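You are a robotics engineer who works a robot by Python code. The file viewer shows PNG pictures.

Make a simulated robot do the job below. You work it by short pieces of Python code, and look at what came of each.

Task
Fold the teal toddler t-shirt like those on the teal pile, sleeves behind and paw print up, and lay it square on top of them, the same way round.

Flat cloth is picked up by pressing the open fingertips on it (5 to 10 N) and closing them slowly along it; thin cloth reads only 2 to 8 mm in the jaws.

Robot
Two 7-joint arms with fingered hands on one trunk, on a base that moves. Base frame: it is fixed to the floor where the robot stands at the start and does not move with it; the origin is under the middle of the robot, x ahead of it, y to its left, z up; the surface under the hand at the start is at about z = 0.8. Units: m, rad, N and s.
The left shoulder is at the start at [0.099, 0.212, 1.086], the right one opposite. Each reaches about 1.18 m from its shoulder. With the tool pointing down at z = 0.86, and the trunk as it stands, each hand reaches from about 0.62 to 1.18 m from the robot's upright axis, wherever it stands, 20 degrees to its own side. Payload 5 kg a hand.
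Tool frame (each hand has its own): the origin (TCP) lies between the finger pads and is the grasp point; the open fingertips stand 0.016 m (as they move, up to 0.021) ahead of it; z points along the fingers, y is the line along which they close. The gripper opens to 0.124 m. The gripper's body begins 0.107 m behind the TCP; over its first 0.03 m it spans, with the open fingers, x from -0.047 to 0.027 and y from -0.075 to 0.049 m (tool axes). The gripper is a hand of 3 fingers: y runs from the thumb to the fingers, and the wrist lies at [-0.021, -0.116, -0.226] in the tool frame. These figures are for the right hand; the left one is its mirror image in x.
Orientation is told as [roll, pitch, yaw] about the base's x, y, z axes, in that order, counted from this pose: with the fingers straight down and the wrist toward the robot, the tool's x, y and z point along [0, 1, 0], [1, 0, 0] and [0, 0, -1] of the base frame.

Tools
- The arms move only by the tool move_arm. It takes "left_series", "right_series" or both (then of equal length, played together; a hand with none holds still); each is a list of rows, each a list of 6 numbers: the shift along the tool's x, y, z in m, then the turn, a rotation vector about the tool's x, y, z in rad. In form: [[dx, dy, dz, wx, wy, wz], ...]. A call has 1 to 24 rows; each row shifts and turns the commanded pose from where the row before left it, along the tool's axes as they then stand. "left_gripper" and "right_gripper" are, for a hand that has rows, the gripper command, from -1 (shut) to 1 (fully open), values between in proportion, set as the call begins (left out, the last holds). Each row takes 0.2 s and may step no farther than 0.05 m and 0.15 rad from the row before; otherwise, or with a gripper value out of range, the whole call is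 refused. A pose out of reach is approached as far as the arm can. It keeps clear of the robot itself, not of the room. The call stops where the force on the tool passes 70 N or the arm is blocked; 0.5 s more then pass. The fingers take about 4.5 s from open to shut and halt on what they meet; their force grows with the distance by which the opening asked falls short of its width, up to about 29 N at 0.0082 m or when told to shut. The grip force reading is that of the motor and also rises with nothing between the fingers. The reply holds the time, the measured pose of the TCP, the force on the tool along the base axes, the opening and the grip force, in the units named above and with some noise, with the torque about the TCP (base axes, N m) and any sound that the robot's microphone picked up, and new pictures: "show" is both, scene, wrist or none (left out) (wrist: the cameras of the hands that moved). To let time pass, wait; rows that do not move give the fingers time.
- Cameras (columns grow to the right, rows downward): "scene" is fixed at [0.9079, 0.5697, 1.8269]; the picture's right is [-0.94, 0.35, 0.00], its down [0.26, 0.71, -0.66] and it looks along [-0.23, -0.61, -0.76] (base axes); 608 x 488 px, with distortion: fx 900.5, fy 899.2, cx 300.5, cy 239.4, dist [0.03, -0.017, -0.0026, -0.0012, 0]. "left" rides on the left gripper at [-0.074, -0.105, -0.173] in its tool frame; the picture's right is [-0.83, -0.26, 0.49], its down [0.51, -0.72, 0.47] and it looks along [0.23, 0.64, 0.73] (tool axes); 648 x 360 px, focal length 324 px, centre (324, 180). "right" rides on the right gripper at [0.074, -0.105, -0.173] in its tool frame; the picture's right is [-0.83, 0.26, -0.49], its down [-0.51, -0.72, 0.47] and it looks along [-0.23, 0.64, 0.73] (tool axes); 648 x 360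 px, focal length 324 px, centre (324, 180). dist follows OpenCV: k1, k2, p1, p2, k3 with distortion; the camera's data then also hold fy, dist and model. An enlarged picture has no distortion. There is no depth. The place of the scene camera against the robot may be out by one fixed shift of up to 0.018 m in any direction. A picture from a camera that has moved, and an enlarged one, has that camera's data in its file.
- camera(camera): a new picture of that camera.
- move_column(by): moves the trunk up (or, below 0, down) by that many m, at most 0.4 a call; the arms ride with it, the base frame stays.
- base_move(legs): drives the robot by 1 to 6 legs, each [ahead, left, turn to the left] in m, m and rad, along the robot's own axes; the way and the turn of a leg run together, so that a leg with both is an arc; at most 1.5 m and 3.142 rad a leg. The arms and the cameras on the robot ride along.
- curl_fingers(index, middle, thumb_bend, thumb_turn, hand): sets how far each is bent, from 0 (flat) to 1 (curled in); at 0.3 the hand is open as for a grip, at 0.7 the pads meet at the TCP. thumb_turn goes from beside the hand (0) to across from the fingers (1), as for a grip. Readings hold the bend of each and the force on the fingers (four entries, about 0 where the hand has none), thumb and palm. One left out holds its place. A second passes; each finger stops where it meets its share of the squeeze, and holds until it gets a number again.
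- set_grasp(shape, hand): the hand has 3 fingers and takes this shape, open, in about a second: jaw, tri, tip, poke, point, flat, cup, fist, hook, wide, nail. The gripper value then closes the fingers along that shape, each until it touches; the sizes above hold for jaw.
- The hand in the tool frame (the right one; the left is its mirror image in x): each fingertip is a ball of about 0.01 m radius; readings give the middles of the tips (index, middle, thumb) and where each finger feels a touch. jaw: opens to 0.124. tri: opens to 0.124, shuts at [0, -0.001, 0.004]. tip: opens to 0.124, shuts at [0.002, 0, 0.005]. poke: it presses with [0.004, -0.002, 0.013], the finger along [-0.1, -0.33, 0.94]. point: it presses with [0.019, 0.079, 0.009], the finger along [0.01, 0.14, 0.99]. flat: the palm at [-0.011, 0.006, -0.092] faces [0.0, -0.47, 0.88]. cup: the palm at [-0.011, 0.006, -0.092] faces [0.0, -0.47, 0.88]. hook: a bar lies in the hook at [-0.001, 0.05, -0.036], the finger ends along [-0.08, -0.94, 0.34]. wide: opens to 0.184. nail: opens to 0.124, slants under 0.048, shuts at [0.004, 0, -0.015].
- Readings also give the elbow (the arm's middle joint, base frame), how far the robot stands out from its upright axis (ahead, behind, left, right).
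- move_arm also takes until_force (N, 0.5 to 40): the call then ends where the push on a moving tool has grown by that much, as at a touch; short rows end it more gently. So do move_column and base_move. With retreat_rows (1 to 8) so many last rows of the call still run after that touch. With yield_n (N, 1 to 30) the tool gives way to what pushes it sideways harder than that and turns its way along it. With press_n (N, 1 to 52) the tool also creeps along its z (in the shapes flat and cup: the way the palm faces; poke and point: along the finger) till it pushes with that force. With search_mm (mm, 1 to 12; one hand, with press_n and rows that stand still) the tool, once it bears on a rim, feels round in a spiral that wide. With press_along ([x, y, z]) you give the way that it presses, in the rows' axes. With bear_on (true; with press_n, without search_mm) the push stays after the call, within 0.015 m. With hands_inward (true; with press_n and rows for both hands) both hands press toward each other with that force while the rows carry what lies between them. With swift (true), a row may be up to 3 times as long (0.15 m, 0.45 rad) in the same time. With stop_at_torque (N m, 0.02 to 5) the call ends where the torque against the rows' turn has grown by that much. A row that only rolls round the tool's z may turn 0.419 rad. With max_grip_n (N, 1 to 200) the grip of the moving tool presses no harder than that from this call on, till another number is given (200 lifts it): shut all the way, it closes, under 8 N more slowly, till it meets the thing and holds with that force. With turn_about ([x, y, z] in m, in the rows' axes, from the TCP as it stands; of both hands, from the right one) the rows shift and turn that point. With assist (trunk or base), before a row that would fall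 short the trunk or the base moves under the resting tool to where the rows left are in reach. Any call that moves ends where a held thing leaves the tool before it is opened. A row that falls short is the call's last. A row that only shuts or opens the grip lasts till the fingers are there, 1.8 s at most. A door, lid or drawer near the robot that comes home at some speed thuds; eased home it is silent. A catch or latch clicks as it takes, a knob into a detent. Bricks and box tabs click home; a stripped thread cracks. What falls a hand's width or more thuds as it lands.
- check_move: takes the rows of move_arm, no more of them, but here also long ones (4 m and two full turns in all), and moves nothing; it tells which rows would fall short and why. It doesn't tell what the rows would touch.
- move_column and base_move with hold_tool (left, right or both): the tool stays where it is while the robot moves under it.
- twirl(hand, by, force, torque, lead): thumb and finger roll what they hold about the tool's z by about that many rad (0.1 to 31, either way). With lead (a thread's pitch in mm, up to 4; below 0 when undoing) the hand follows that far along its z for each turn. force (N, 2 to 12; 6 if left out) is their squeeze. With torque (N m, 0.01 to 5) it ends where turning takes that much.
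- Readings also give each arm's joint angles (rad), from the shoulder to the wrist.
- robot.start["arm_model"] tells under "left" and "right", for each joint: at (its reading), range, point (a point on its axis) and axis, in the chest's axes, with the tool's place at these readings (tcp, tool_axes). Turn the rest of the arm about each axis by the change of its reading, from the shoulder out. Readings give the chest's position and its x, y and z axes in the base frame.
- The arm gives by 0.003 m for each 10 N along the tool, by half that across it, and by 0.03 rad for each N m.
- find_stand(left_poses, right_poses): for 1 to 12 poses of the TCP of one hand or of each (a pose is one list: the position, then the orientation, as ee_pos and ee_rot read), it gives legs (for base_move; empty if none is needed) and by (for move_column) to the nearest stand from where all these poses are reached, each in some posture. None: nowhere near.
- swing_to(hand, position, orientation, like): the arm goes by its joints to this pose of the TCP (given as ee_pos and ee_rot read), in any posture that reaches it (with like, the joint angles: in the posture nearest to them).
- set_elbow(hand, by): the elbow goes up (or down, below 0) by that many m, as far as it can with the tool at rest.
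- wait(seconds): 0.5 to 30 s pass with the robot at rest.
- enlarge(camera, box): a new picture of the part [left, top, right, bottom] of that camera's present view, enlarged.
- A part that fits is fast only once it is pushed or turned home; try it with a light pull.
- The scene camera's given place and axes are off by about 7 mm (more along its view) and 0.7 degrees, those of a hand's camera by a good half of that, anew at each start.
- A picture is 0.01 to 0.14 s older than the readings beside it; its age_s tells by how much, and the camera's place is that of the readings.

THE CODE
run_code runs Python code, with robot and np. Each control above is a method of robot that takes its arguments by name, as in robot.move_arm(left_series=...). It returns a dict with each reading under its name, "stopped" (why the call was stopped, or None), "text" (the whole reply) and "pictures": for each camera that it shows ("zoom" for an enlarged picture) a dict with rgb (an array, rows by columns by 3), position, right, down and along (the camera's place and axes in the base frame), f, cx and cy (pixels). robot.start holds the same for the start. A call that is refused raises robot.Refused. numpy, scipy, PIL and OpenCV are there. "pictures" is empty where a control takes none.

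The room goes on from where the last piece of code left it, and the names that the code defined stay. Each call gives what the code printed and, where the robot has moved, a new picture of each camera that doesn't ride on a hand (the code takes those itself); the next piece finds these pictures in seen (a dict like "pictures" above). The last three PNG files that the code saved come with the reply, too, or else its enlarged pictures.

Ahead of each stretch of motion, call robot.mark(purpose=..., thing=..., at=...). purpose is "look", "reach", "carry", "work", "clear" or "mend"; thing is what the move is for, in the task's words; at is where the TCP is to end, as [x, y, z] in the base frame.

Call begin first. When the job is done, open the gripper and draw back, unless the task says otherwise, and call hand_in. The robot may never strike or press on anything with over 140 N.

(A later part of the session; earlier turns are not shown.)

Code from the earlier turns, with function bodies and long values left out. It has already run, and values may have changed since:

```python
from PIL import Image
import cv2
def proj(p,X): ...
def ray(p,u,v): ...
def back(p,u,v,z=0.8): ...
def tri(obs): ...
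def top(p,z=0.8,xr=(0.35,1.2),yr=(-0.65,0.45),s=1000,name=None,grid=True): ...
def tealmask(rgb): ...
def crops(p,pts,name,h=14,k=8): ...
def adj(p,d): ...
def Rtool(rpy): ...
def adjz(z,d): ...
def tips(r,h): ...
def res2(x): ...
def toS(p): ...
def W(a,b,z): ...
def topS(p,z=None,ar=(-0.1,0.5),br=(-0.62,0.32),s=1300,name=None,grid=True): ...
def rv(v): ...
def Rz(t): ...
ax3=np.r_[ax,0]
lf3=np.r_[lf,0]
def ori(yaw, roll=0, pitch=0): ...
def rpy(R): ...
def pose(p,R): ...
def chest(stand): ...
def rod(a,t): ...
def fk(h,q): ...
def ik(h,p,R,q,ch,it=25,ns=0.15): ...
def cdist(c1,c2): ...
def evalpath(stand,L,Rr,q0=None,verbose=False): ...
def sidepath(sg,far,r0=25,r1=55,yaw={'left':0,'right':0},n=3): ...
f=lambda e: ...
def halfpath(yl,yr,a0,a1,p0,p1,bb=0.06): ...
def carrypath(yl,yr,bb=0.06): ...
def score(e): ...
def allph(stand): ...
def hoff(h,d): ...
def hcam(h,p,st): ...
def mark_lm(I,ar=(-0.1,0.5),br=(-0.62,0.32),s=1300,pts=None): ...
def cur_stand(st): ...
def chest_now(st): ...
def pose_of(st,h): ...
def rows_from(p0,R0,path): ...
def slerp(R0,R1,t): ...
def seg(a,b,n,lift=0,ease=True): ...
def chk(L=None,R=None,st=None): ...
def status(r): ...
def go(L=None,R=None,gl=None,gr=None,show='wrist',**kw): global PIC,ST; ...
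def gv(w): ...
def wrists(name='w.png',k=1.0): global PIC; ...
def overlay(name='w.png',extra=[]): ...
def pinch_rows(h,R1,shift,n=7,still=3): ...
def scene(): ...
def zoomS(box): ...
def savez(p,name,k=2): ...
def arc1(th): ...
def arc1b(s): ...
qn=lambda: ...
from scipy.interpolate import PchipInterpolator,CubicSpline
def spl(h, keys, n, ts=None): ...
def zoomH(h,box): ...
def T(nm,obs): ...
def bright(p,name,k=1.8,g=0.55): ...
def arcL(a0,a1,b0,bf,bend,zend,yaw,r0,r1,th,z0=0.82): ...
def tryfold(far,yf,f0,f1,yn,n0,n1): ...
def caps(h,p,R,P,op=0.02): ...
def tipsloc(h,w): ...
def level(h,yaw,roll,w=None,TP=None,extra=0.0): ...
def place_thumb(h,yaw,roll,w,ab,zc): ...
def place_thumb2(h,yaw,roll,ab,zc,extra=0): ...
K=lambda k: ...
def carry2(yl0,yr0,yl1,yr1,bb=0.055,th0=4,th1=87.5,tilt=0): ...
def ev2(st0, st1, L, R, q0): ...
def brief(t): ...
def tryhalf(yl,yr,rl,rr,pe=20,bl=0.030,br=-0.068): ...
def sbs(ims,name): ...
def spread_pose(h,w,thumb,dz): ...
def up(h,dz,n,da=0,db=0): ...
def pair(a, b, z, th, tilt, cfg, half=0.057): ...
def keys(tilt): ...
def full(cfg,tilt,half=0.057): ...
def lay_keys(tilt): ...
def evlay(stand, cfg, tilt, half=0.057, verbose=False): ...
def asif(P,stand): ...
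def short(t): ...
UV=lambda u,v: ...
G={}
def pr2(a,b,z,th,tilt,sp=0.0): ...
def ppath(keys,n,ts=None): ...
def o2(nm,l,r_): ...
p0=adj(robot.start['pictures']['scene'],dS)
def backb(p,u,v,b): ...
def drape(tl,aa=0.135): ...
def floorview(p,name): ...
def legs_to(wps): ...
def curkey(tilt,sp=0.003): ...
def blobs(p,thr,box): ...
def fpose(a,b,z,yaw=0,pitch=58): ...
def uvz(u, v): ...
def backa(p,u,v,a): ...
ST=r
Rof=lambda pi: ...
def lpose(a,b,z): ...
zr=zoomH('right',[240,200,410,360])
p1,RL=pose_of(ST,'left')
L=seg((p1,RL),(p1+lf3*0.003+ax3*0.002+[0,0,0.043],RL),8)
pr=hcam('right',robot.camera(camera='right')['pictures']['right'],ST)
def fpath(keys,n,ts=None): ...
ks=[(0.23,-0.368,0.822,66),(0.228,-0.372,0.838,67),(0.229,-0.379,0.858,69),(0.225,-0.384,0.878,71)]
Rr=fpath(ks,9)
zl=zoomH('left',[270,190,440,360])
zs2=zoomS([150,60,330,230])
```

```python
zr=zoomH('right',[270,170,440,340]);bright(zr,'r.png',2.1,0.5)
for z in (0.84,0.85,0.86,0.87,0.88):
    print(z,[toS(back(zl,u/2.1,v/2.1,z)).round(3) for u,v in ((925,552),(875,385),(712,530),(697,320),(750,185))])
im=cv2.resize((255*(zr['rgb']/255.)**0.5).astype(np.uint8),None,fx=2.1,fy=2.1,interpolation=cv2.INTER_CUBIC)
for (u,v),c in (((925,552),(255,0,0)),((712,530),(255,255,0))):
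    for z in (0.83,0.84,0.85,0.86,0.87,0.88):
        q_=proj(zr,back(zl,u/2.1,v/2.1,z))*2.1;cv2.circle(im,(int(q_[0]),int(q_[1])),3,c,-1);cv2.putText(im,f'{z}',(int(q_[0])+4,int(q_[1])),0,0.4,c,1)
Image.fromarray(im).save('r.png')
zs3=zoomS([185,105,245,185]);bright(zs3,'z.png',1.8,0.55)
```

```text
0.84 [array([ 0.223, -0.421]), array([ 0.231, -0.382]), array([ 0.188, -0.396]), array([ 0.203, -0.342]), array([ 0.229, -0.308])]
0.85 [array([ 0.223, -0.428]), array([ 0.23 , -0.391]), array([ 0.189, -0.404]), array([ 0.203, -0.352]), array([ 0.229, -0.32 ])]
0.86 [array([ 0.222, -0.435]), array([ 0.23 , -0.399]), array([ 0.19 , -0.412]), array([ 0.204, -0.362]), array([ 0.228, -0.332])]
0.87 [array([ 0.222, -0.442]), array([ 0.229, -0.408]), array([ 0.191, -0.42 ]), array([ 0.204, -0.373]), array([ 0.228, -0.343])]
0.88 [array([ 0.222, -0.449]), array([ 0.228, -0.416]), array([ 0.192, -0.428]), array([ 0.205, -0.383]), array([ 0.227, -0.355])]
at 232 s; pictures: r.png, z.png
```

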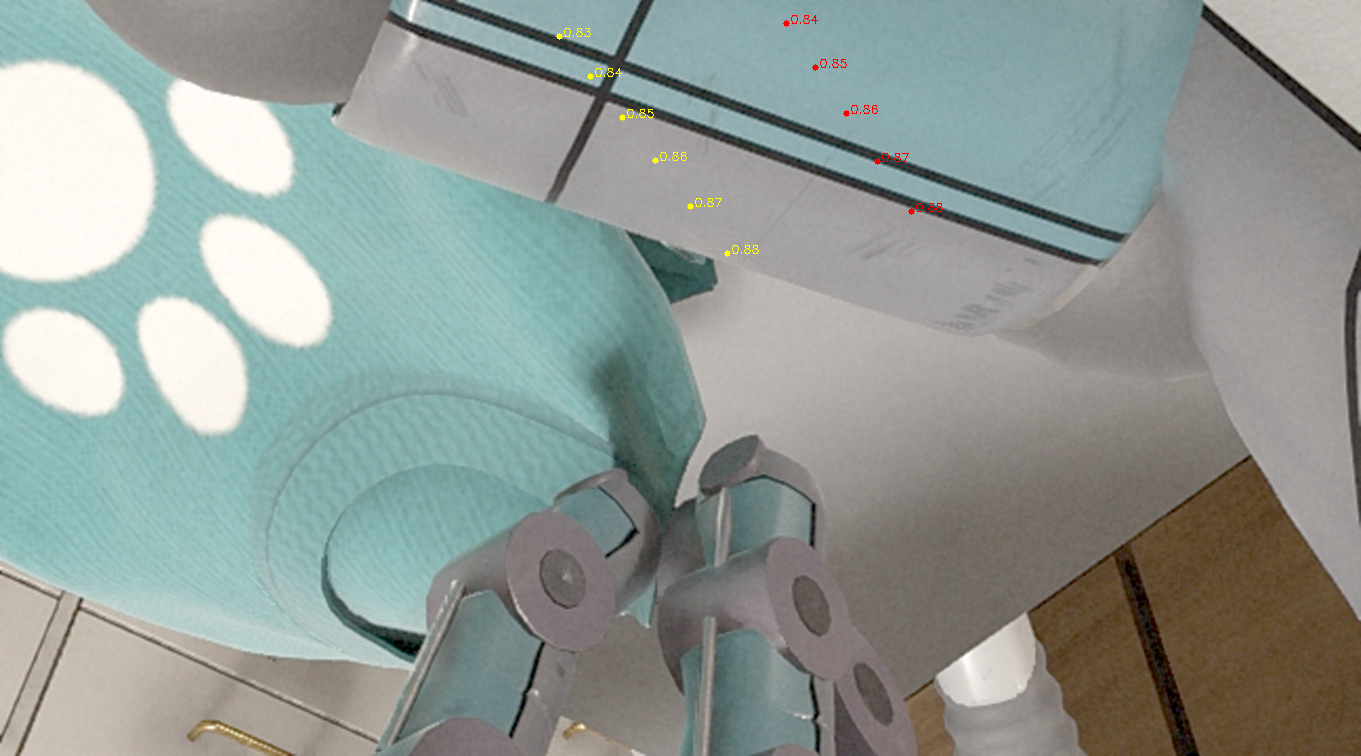

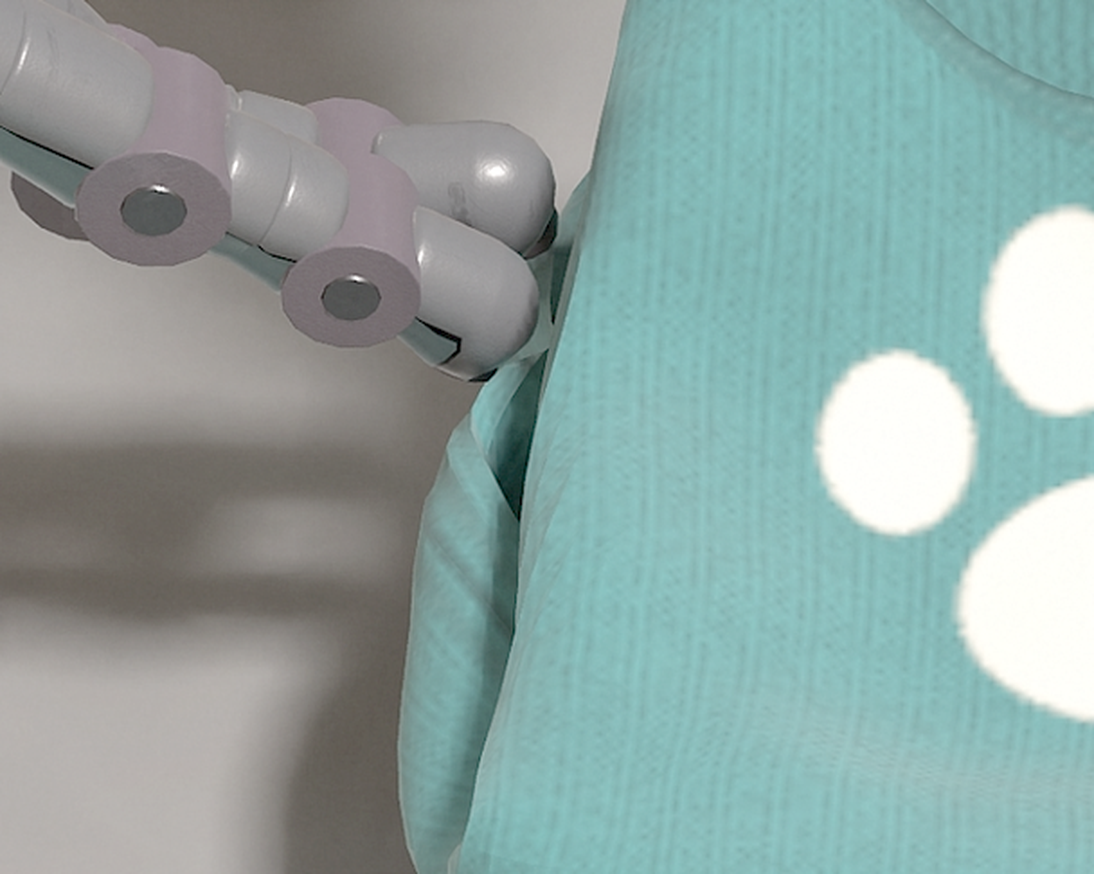

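```python
ks=[(0.225,-0.383,0.8785,71),(0.215,-0.383,0.873,71),(0.2,-0.383,0.872,71),(0.18,-0.383,0.8735,71)]
Rr=fpath(ks,9,[0,2.5,5.5,9]);print(brief(chk(None,Rr)))
r=go(None,Rr,show=None,until_force=7)
print([(toS(x).round(3),x[2].round(3)) for x in tips(ST,'right')])
zl=zoomH('left',[270,190,440,360]);bright(zl,'l.png',2.1,0.6)
zs2=zoomS([150,60,350,230]);bright(zs2,'z.png',1.8,0.7)
```

```text
every row is in reach
t 234.7 stopped None
  left S [ 0.1934 -0.4235] z 0.9493 F [-0.4, 0.1, 0.0] w 0.0 g 28.7 ff [0.0, 0.0, 0.0, 0.0, 0.0, 0.0] q [2.5, 0.07, -1.77, 1.94, 0.88, -1.81, 2.24]
  right S [ 0.1612 -0.38  ] z 0.9425 F [1.0, -0.6, 1.2] w 0.1974 g 0.1 ff [0.1, 0.0, 0.1, 0.0, 0.0, 0.0] q [1.91, 0.86, -1.06, 1.62, -1.17, 1.71, -1.26]
[(array([ 0.181, -0.371]), np.float64(0.874)), (array([ 0.179, -0.396]), np.float64(0.874)), (array([ 0.246, -0.247]), np.float64(1.034))]
at 235 s; pictures: scene, l.png, z.png
```

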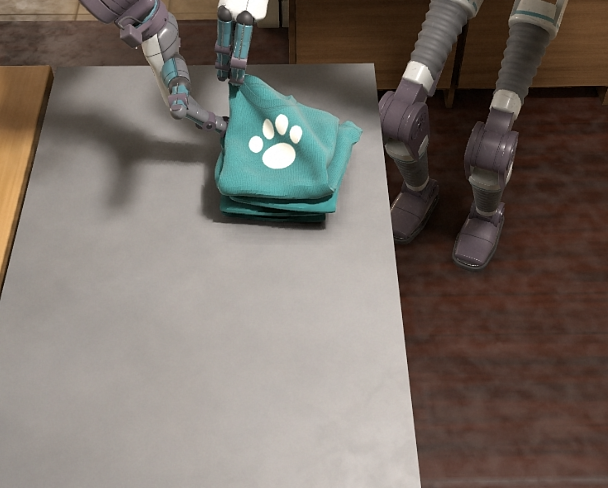

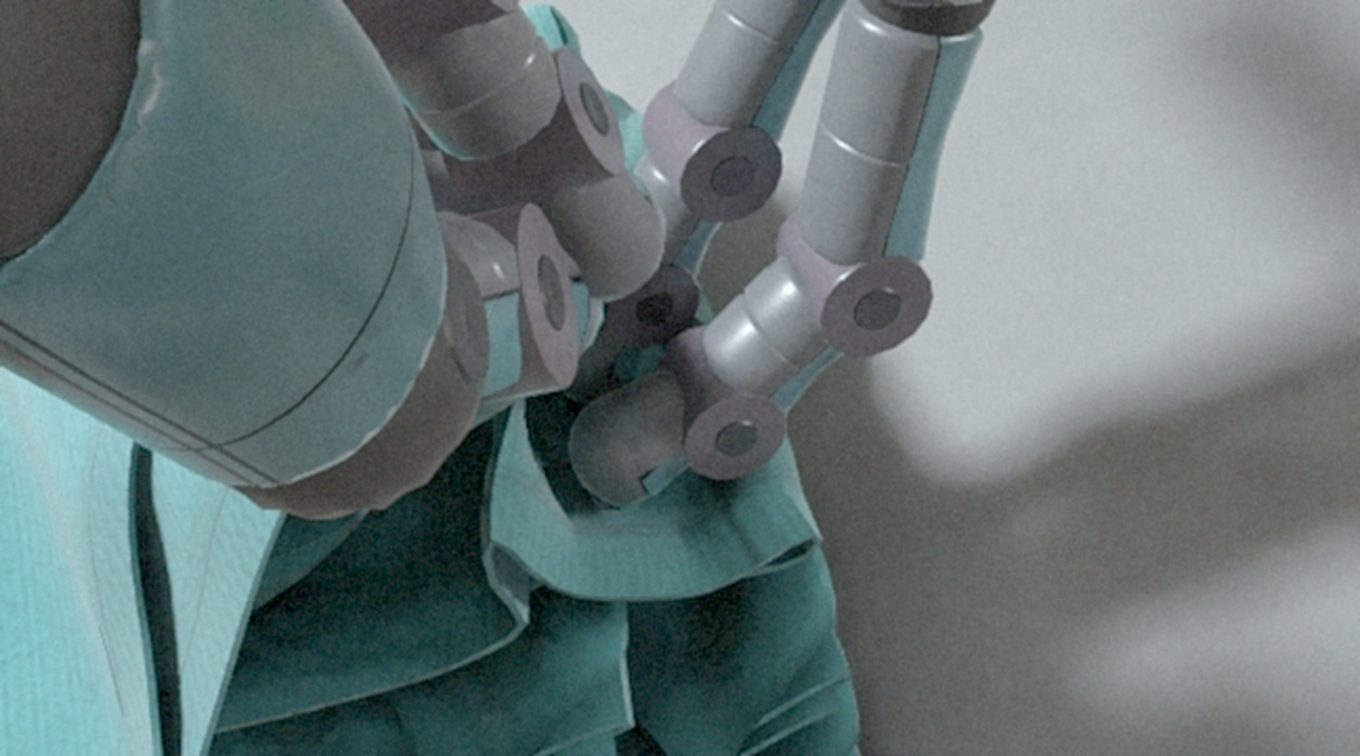

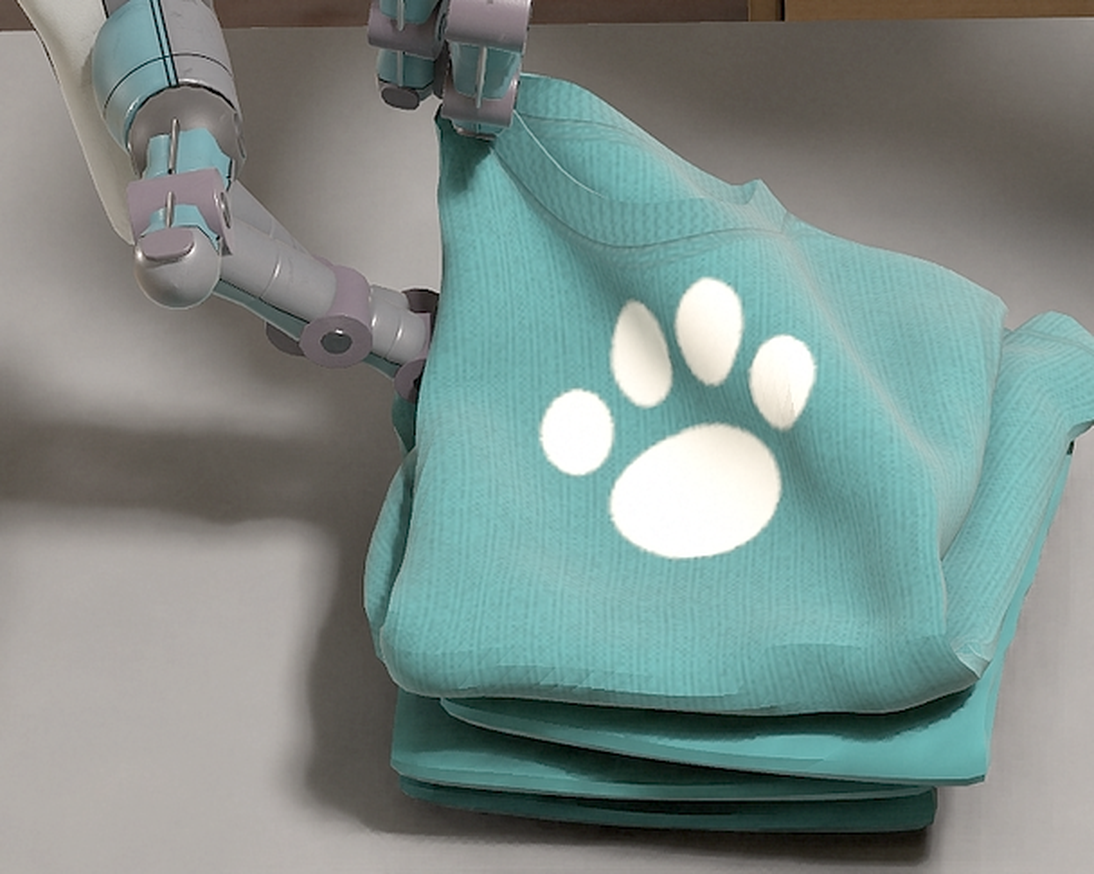

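```python
zs3=zoomS([195,100,375,235])
# same view from the start picture, by reprojection
def reproj(src,dst,z=0.85):
    H_,W_=dst['rgb'].shape[:2];u,v=np.meshgrid(np.arange(W_),np.arange(H_))
    d=np.array(dst['along'])+((u-dst['cx'])/dst['f'])[...,None]*np.array(dst['right'])+((v-dst['cy'])/dst['f'])[...,None]*np.array(dst['down'])
    X=np.array(dst['position'])+d*((z-dst['position'][2])/d[...,2])[...,None]
    uv=proj(src,X).astype(np.float32);return cv2.remap(src['rgb'],uv[...,0],uv[...,1],cv2.INTER_CUBIC)
def cmp_start(zp,name,k=1.4):
    A=reproj(p0,zp);B=zp['rgb']
    g=lambda im:cv2.resize((255*(im/255.)**0.65).astype(np.uint8),None,fx=k,fy=k,interpolation=cv2.INTER_CUBIC)
    A,B=g(A),g(B)
    for im in (A,B):
        for x in range(0,im.shape[1],100): im[:,x]=(im[:,x]*0.6+np.array([255,255,0])*0.4).astype(np.uint8)
        for y in range(0,im.shape[0],100): im[y]=(im[y]*0.6+np.array([255,255,0])*0.4).astype(np.uint8)
    Image.fromarray(np.hstack([A,B])).save(name)
cmp_start(zs3,'t.png')
print('top shirt fold corners now',toS(back(zs2,440/1.8,705/1.8,0.856)).round(3),toS(back(zs2,985/1.8,775/1.8,0.853)).round(3))
pl=hcam('left',robot.camera(camera='left')['pictures']['left'],ST);bright(pl,'l.png',2,0.55)
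pr=hcam('right',robot.camera(camera='right')['pictures']['right'],ST);bright(pr,'r.png',2,0.6)
```

```text
top shirt fold corners now [ 0.189 -0.258] [ 0.036 -0.231]
at 235 s; pictures: t.png, l.png, r.png
```

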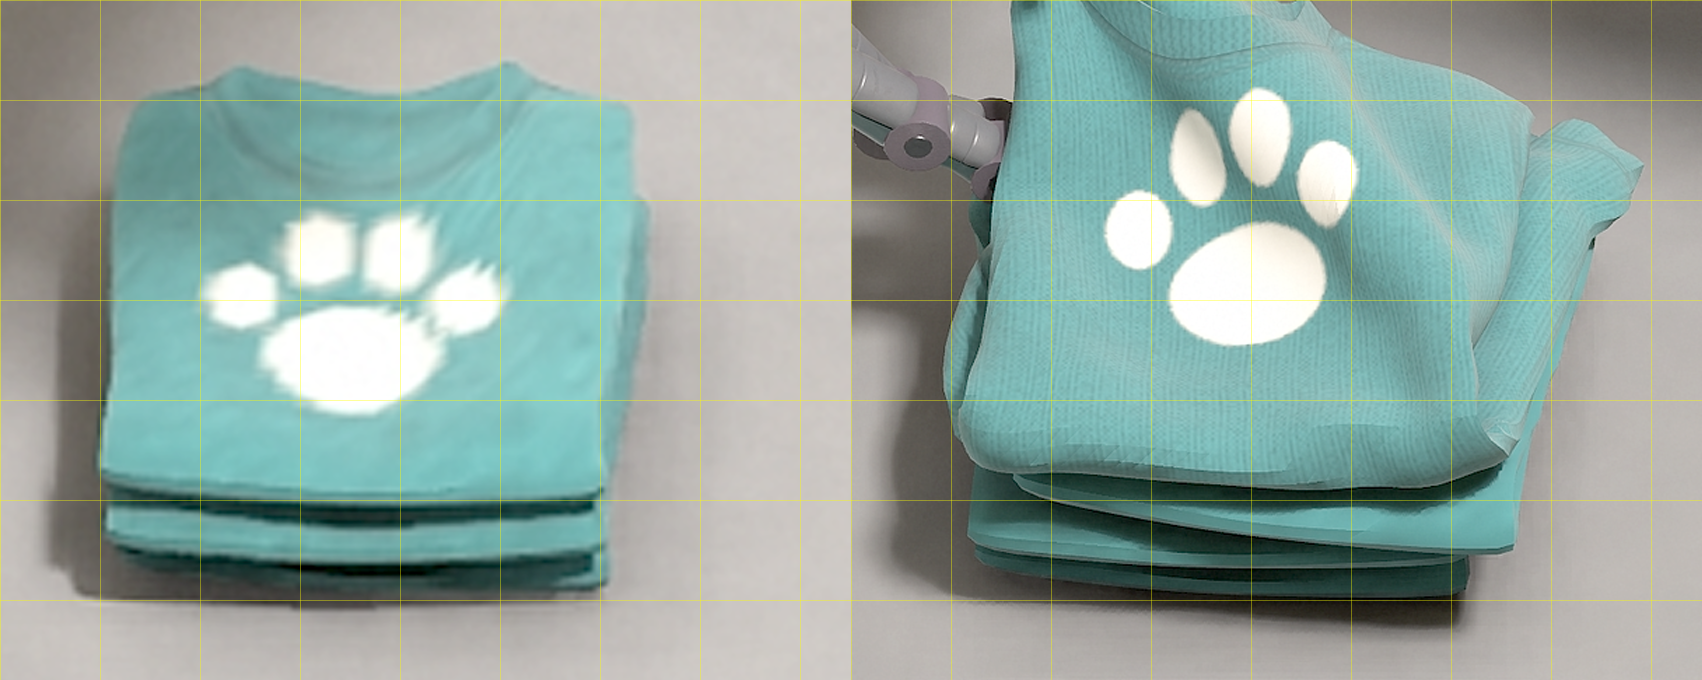

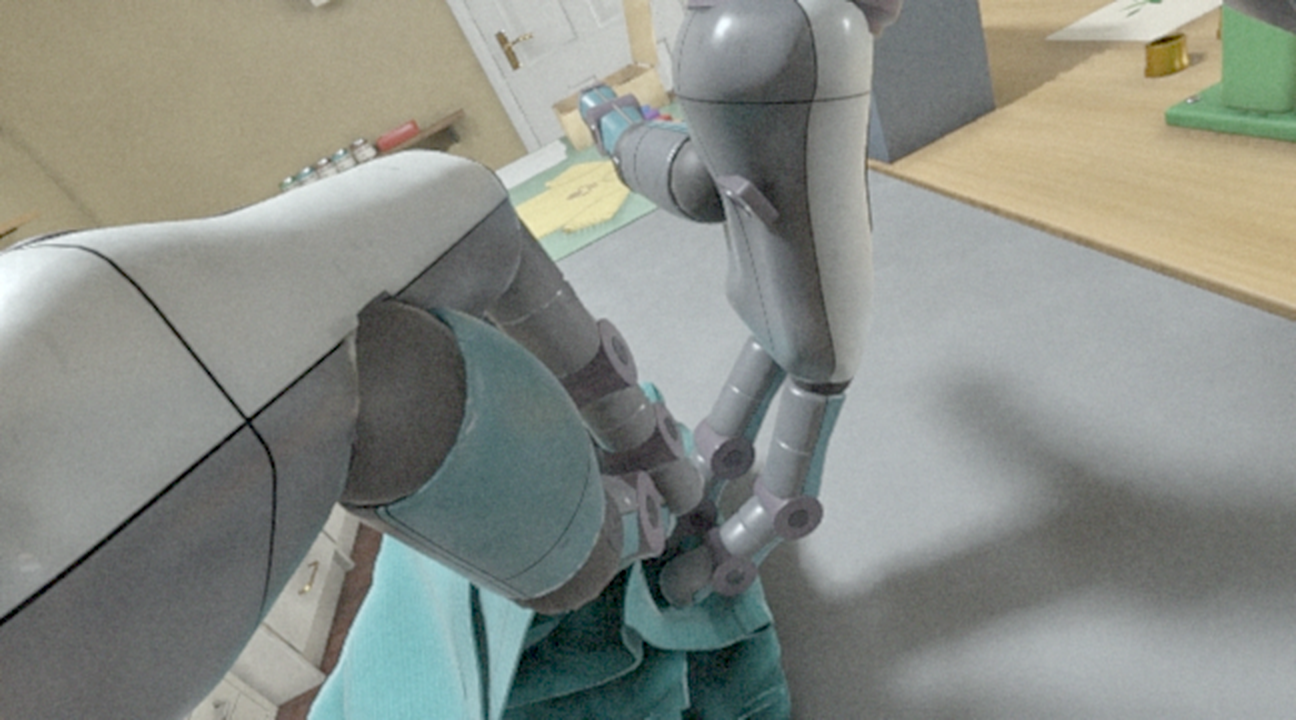

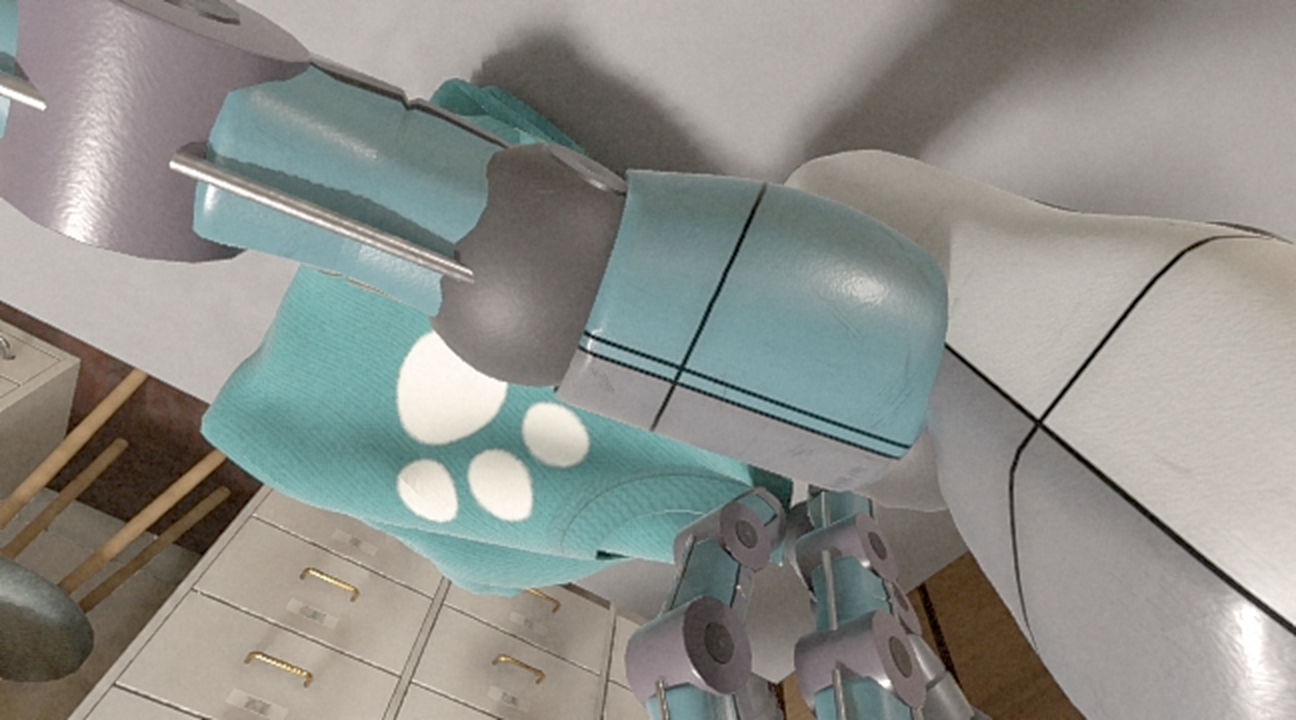

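```python
ks=[(0.18,-0.383,0.874,71),(0.179,-0.383,0.881,72),(0.165,-0.381,0.8825,73),(0.149,-0.379,0.882,74)]
Rr=fpath(ks,8,[0,2,5,8]);print(brief(chk(None,Rr)))
robot.mark(purpose='mend',thing='teal toddler t-shirt',at=[float(x) for x in Rr[-1][0]])
r=go(None,Rr,show=None,until_force=2.5)
print([(toS(x).round(3),x[2].round(3)) for x in tips(ST,'right')])
zl=zoomH('left',[250,190,420,360]);bright(zl,'l.png',2.1,0.5)
zs3=zoomS([195,70,385,235]);cmp_start(zs3,'t.png')
```

```text
every row is in reach
t 237.3 stopped None
  left S [ 0.1935 -0.4236] z 0.9493 F [-0.2, 0.0, 0.1] w 0.0 g 28.9 ff [0.1, 0.0, 0.1, 0.0, 0.0, 0.0] q [2.5, 0.07, -1.77, 1.94, 0.88, -1.81, 2.24]
  right S [ 0.1341 -0.3754] z 0.9515 F [0.5, -0.4, 0.8] w 0.1974 g 0.1 ff [0.1, 0.1, 0.0, 0.0, 0.0, 0.0] q [1.91, 0.84, -1.07, 1.64, -1.12, 1.67, -1.22]
[(array([ 0.15 , -0.367]), np.float64(0.882)), (array([ 0.149, -0.391]), np.float64(0.881)), (array([ 0.224, -0.243]), np.float64(1.037))]
at 238 s; pictures: scene, l.png, t.png
```

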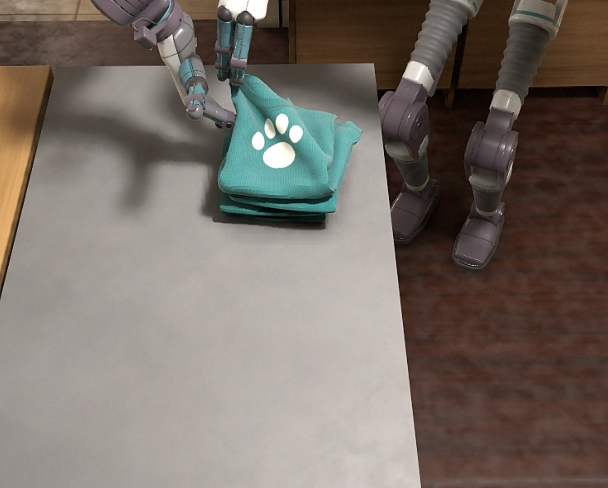

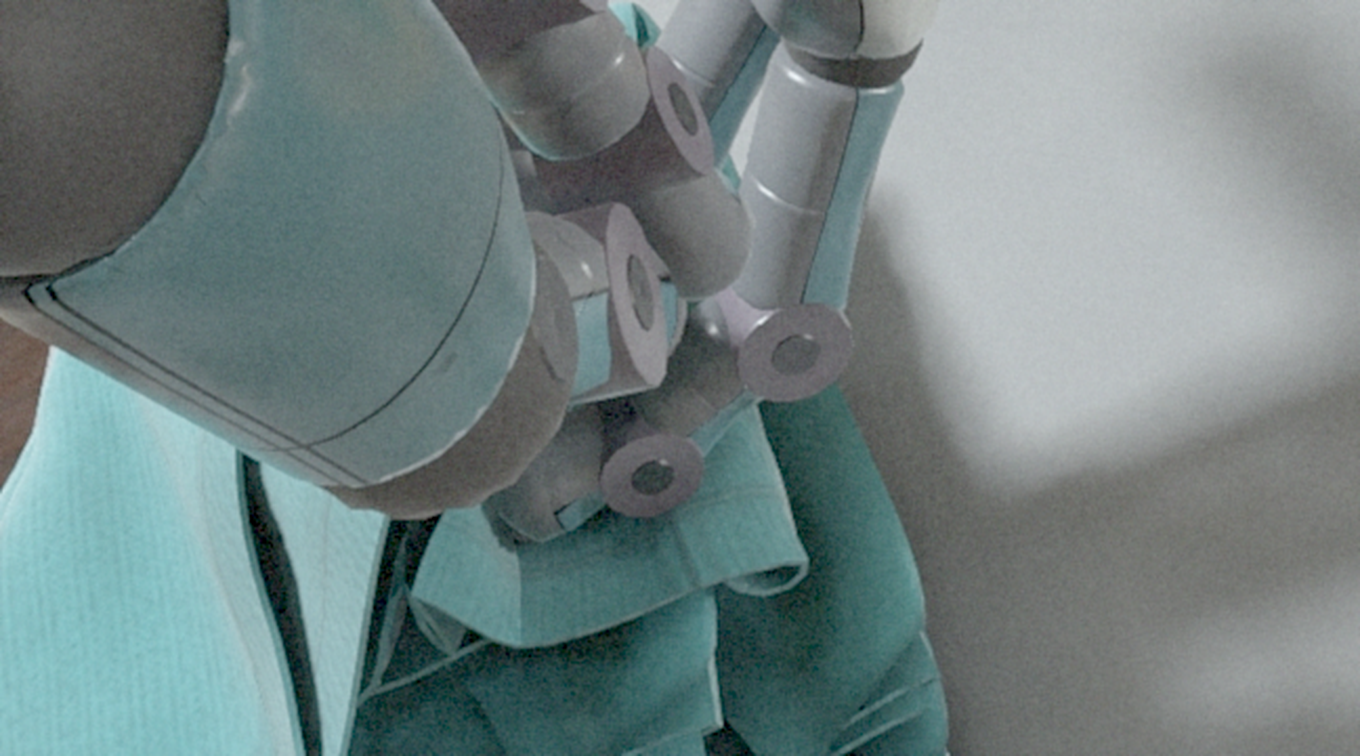

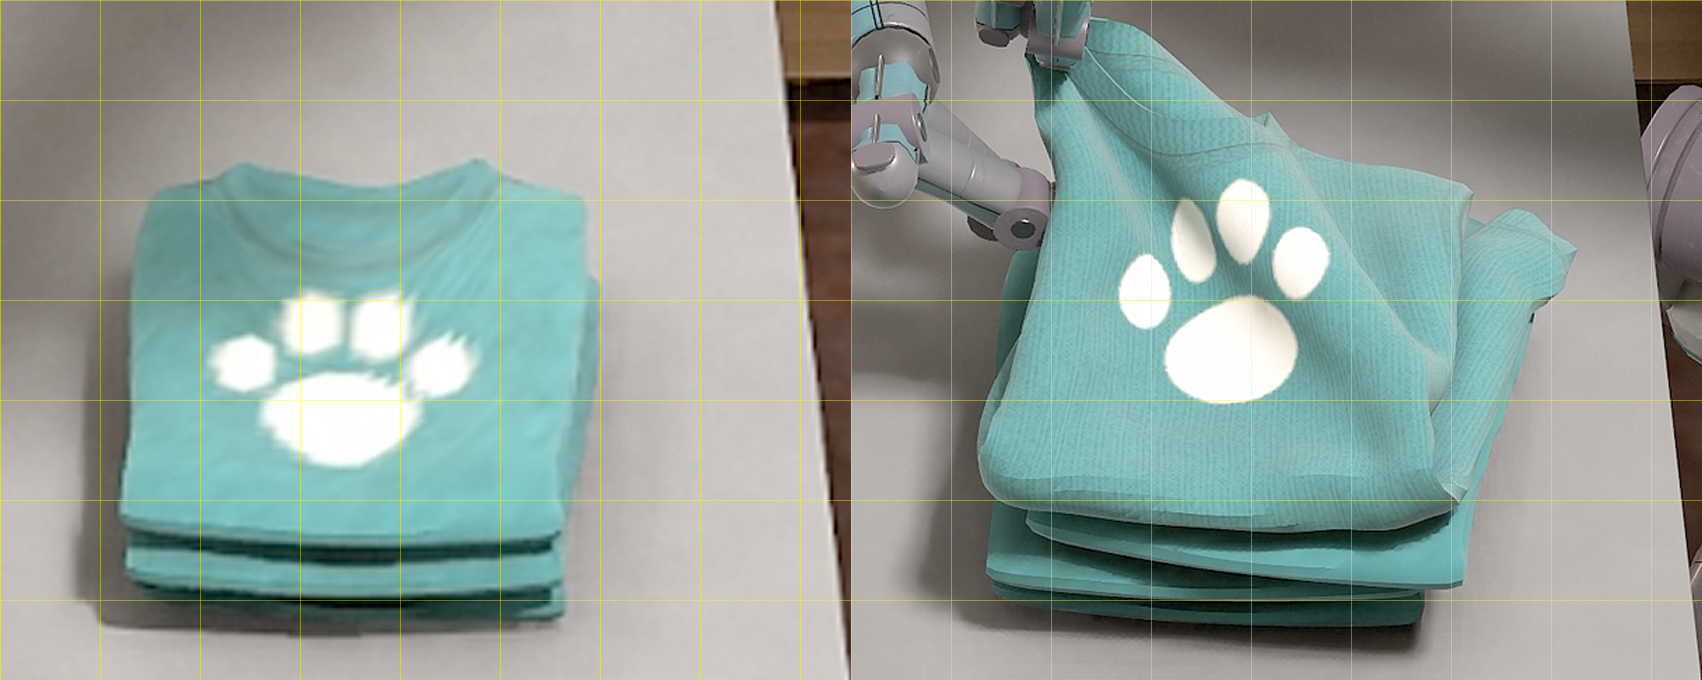

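```python
ks=[(0.149,-0.379,0.882,74),(0.140,-0.378,0.882,74),(0.143,-0.378,0.891,74),(0.18,-0.377,0.899,73),(0.245,-0.375,0.905,70)]
Rr=fpath(ks,13,[0,2,4,8,13])
p1,RL=pose_of(ST,'left');s1=toS(p1)
Kl=np.array([(*s1,p1[2],0),(0.186,-0.423,0.951,-1),(0.165,-0.422,0.951,-4),(0.138,-0.420,0.943,-8)])
F=PchipInterpolator([0,3,7,13],Kl);L=[(W(*k[:3]),Rz(np.radians(k[3]))@RL) for k in F(np.arange(1,14))]
print(brief(chk(L,Rr)))
robot.mark(purpose='mend',thing='teal toddler t-shirt',at=[float(x) for x in W(0.147,-0.424,0.882)])
r=go(L,Rr,show=None)
zl=zoomH('left',[270,190,440,360]);bright(zl,'l.png',2.1,0.5)
zs3=zoomS([195,70,385,235]);cmp_start(zs3,'t.png')
pr=hcam('right',robot.camera(camera='right')['pictures']['right'],ST);bright(pr,'r.png',2,0.6)
```

```text
every row is in reach
t 241.3 stopped None
  left S [ 0.1381 -0.42  ] z 0.9433 F [-0.4, 0.0, -0.1] w 0.0 g 28.9 ff [0.1, 0.0, 0.1, 0.0, 0.0, 0.1] q [2.51, 0.22, -1.79, 2.13, 0.81, -1.73, 2.2]
  right S [ 0.2243 -0.3705] z 0.974 F [0.3, -0.2, 0.7] w 0.1974 g 0.0 ff [0.0, 0.0, 0.1, 0.1, 0.0, 0.1] q [1.98, 0.84, -1.05, 1.46, -1.17, 1.82, -1.35]
at 243 s; pictures: scene, l.png, t.png, r.png
```

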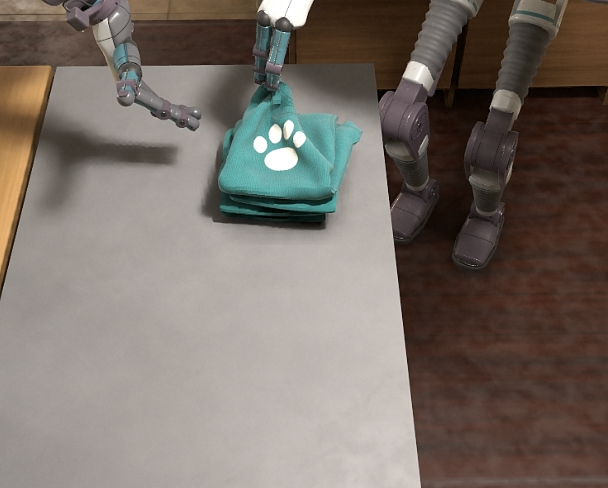

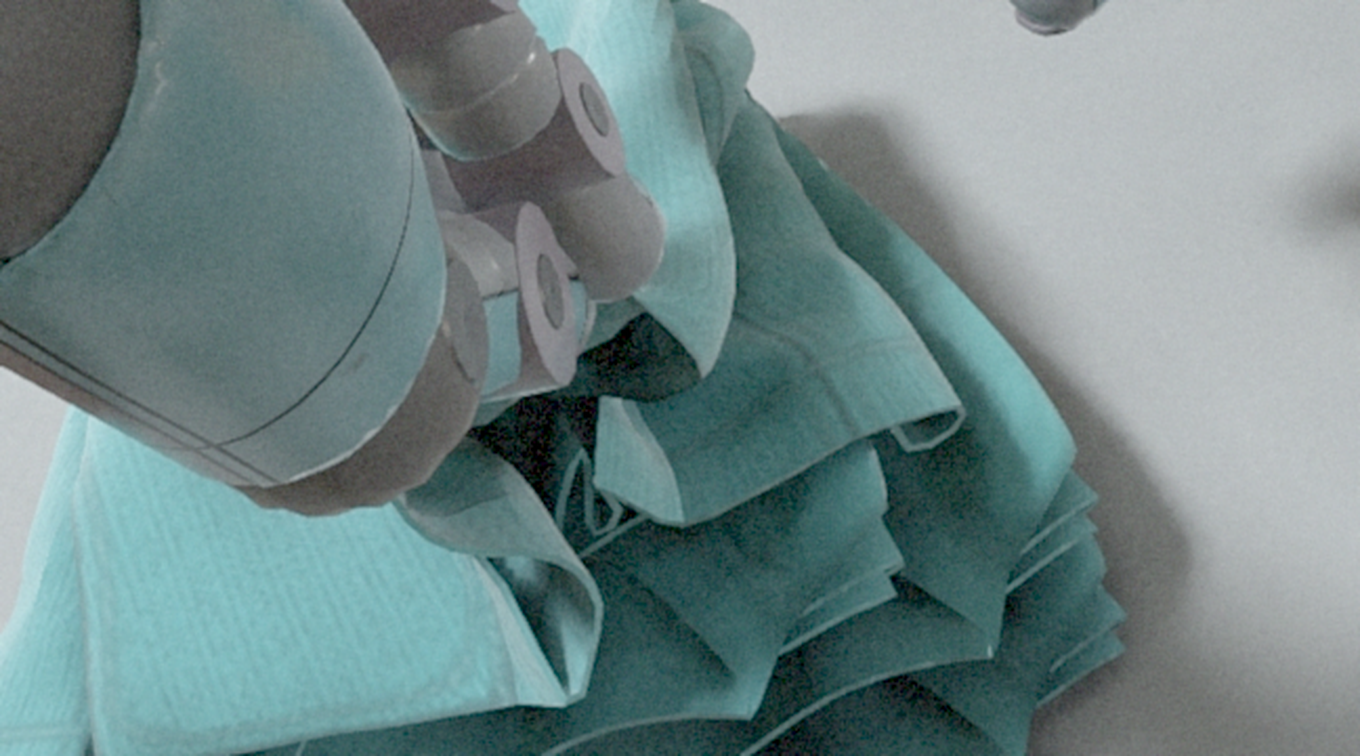

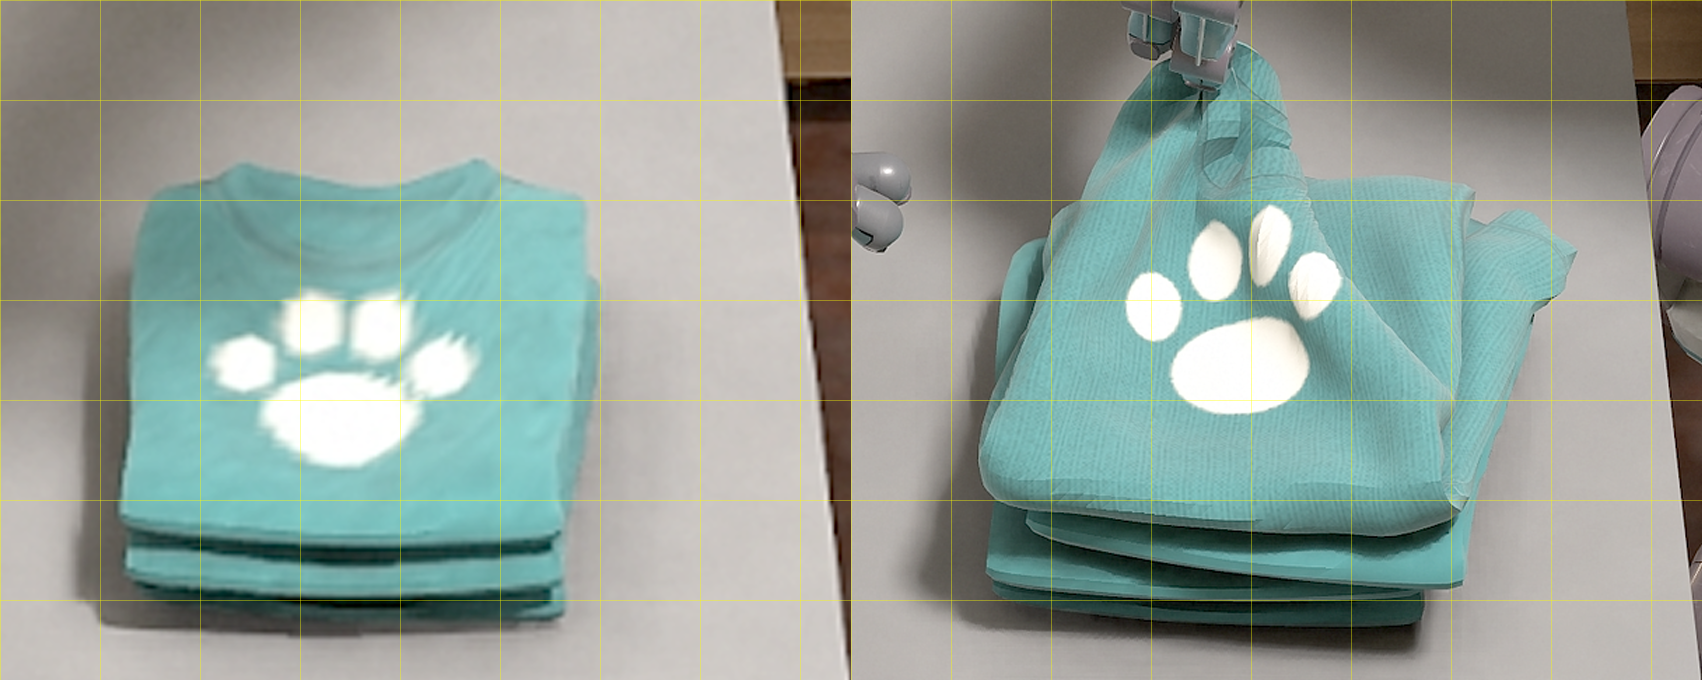

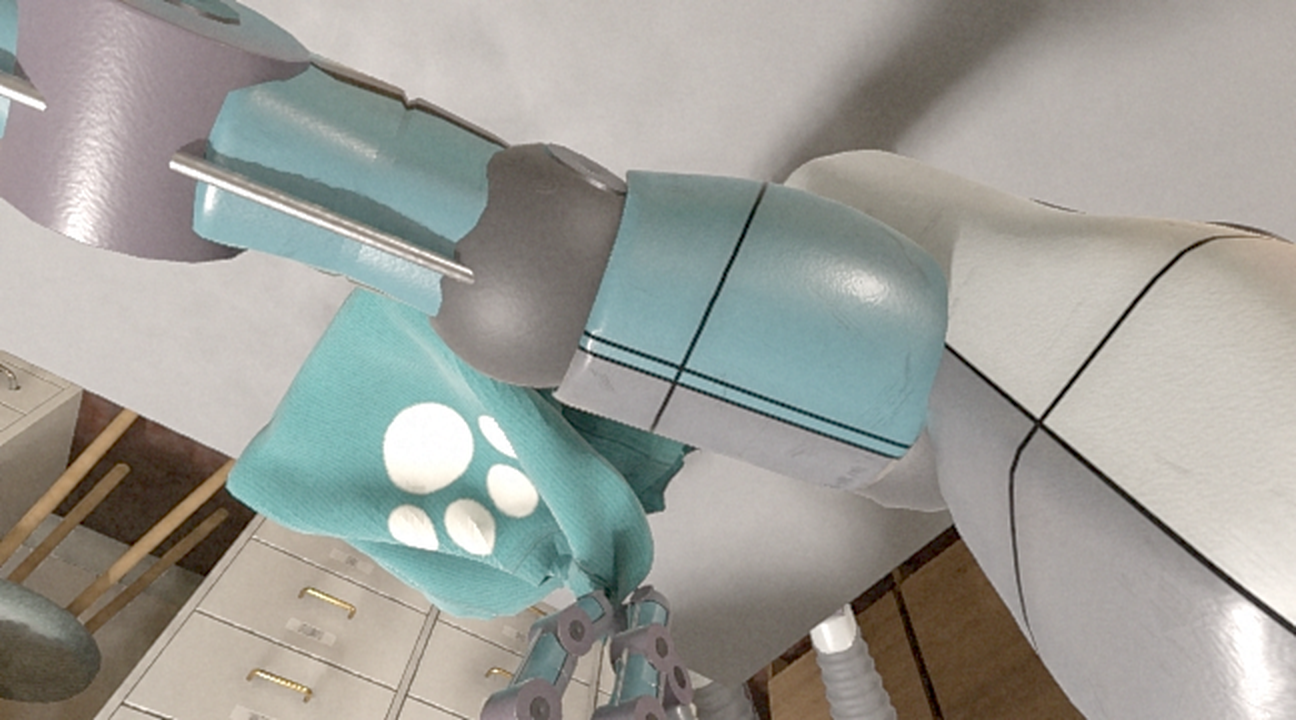

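```python
print('top shirt far collar tip',toS(back(zl,750/2.1,718/2.1,0.85)).round(3),'shoulder',toS(back(zl,895/2.1,570/2.1,0.85)).round(3),'flap corner',toS(back(zl,962/2.1,410/2.1,0.86)).round(3))
print('2nd shirt collar tip',toS(back(zl,990/2.1,657/2.1,0.835)).round(3),'shoulder',toS(back(zl,1075/2.1,450/2.1,0.838)).round(3))
p1,RL=pose_of(ST,'left');s1=toS(p1)
Kl=np.array([(*s1,p1[2]),(0.144,-0.426,0.918),(0.150,-0.430,0.895),(0.151,-0.431,0.884)])
F=PchipInterpolator([0,3,6,8],Kl);L=[(W(*k[:3]),RL) for k in F(np.arange(1,9))]
print(brief(chk(L,None)))
r=go(L,None,show=None)
print([(toS(x).round(3),x[2].round(3)) for x in tips(ST,'left')])
zl=zoomH('left',[250,170,440,360]);bright(zl,'l.png',2.1,0.5)
zs3=zoomS([195,70,385,235]);cmp_start(zs3,'t.png')
```

```text
top shirt far collar tip [ 0.126 -0.44 ] shoulder [ 0.16  -0.432] flap corner [ 0.185 -0.421]
2nd shirt collar tip [ 0.166 -0.445] shoulder [ 0.201 -0.424]
every row is in reach
t 246.5 stopped None
  left S [ 0.1512 -0.4312] z 0.884 F [-0.4, 0.0, 0.7] w 0.0 g 28.9 ff [0.0, 0.0, 0.0, 0.0, 0.0, 0.1] q [2.45, 0.16, -1.86, 2.11, 0.74, -1.73, 2.27]
  right S [ 0.2241 -0.371 ] z 0.9738 F [0.2, -0.3, 0.8] w 0.1974 g 0.0 ff [0.1, 0.1, 0.1, 0.0, 0.1, 0.0] q [1.99, 0.85, -1.07, 1.46, -1.16, 1.81, -1.35]
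[(array([ 0.159, -0.436]), np.float64(0.881)), (array([ 0.14 , -0.416]), np.float64(0.88)), (array([ 0.145, -0.434]), np.float64(0.882))]
at 247 s; pictures: scene, l.png, t.png
```

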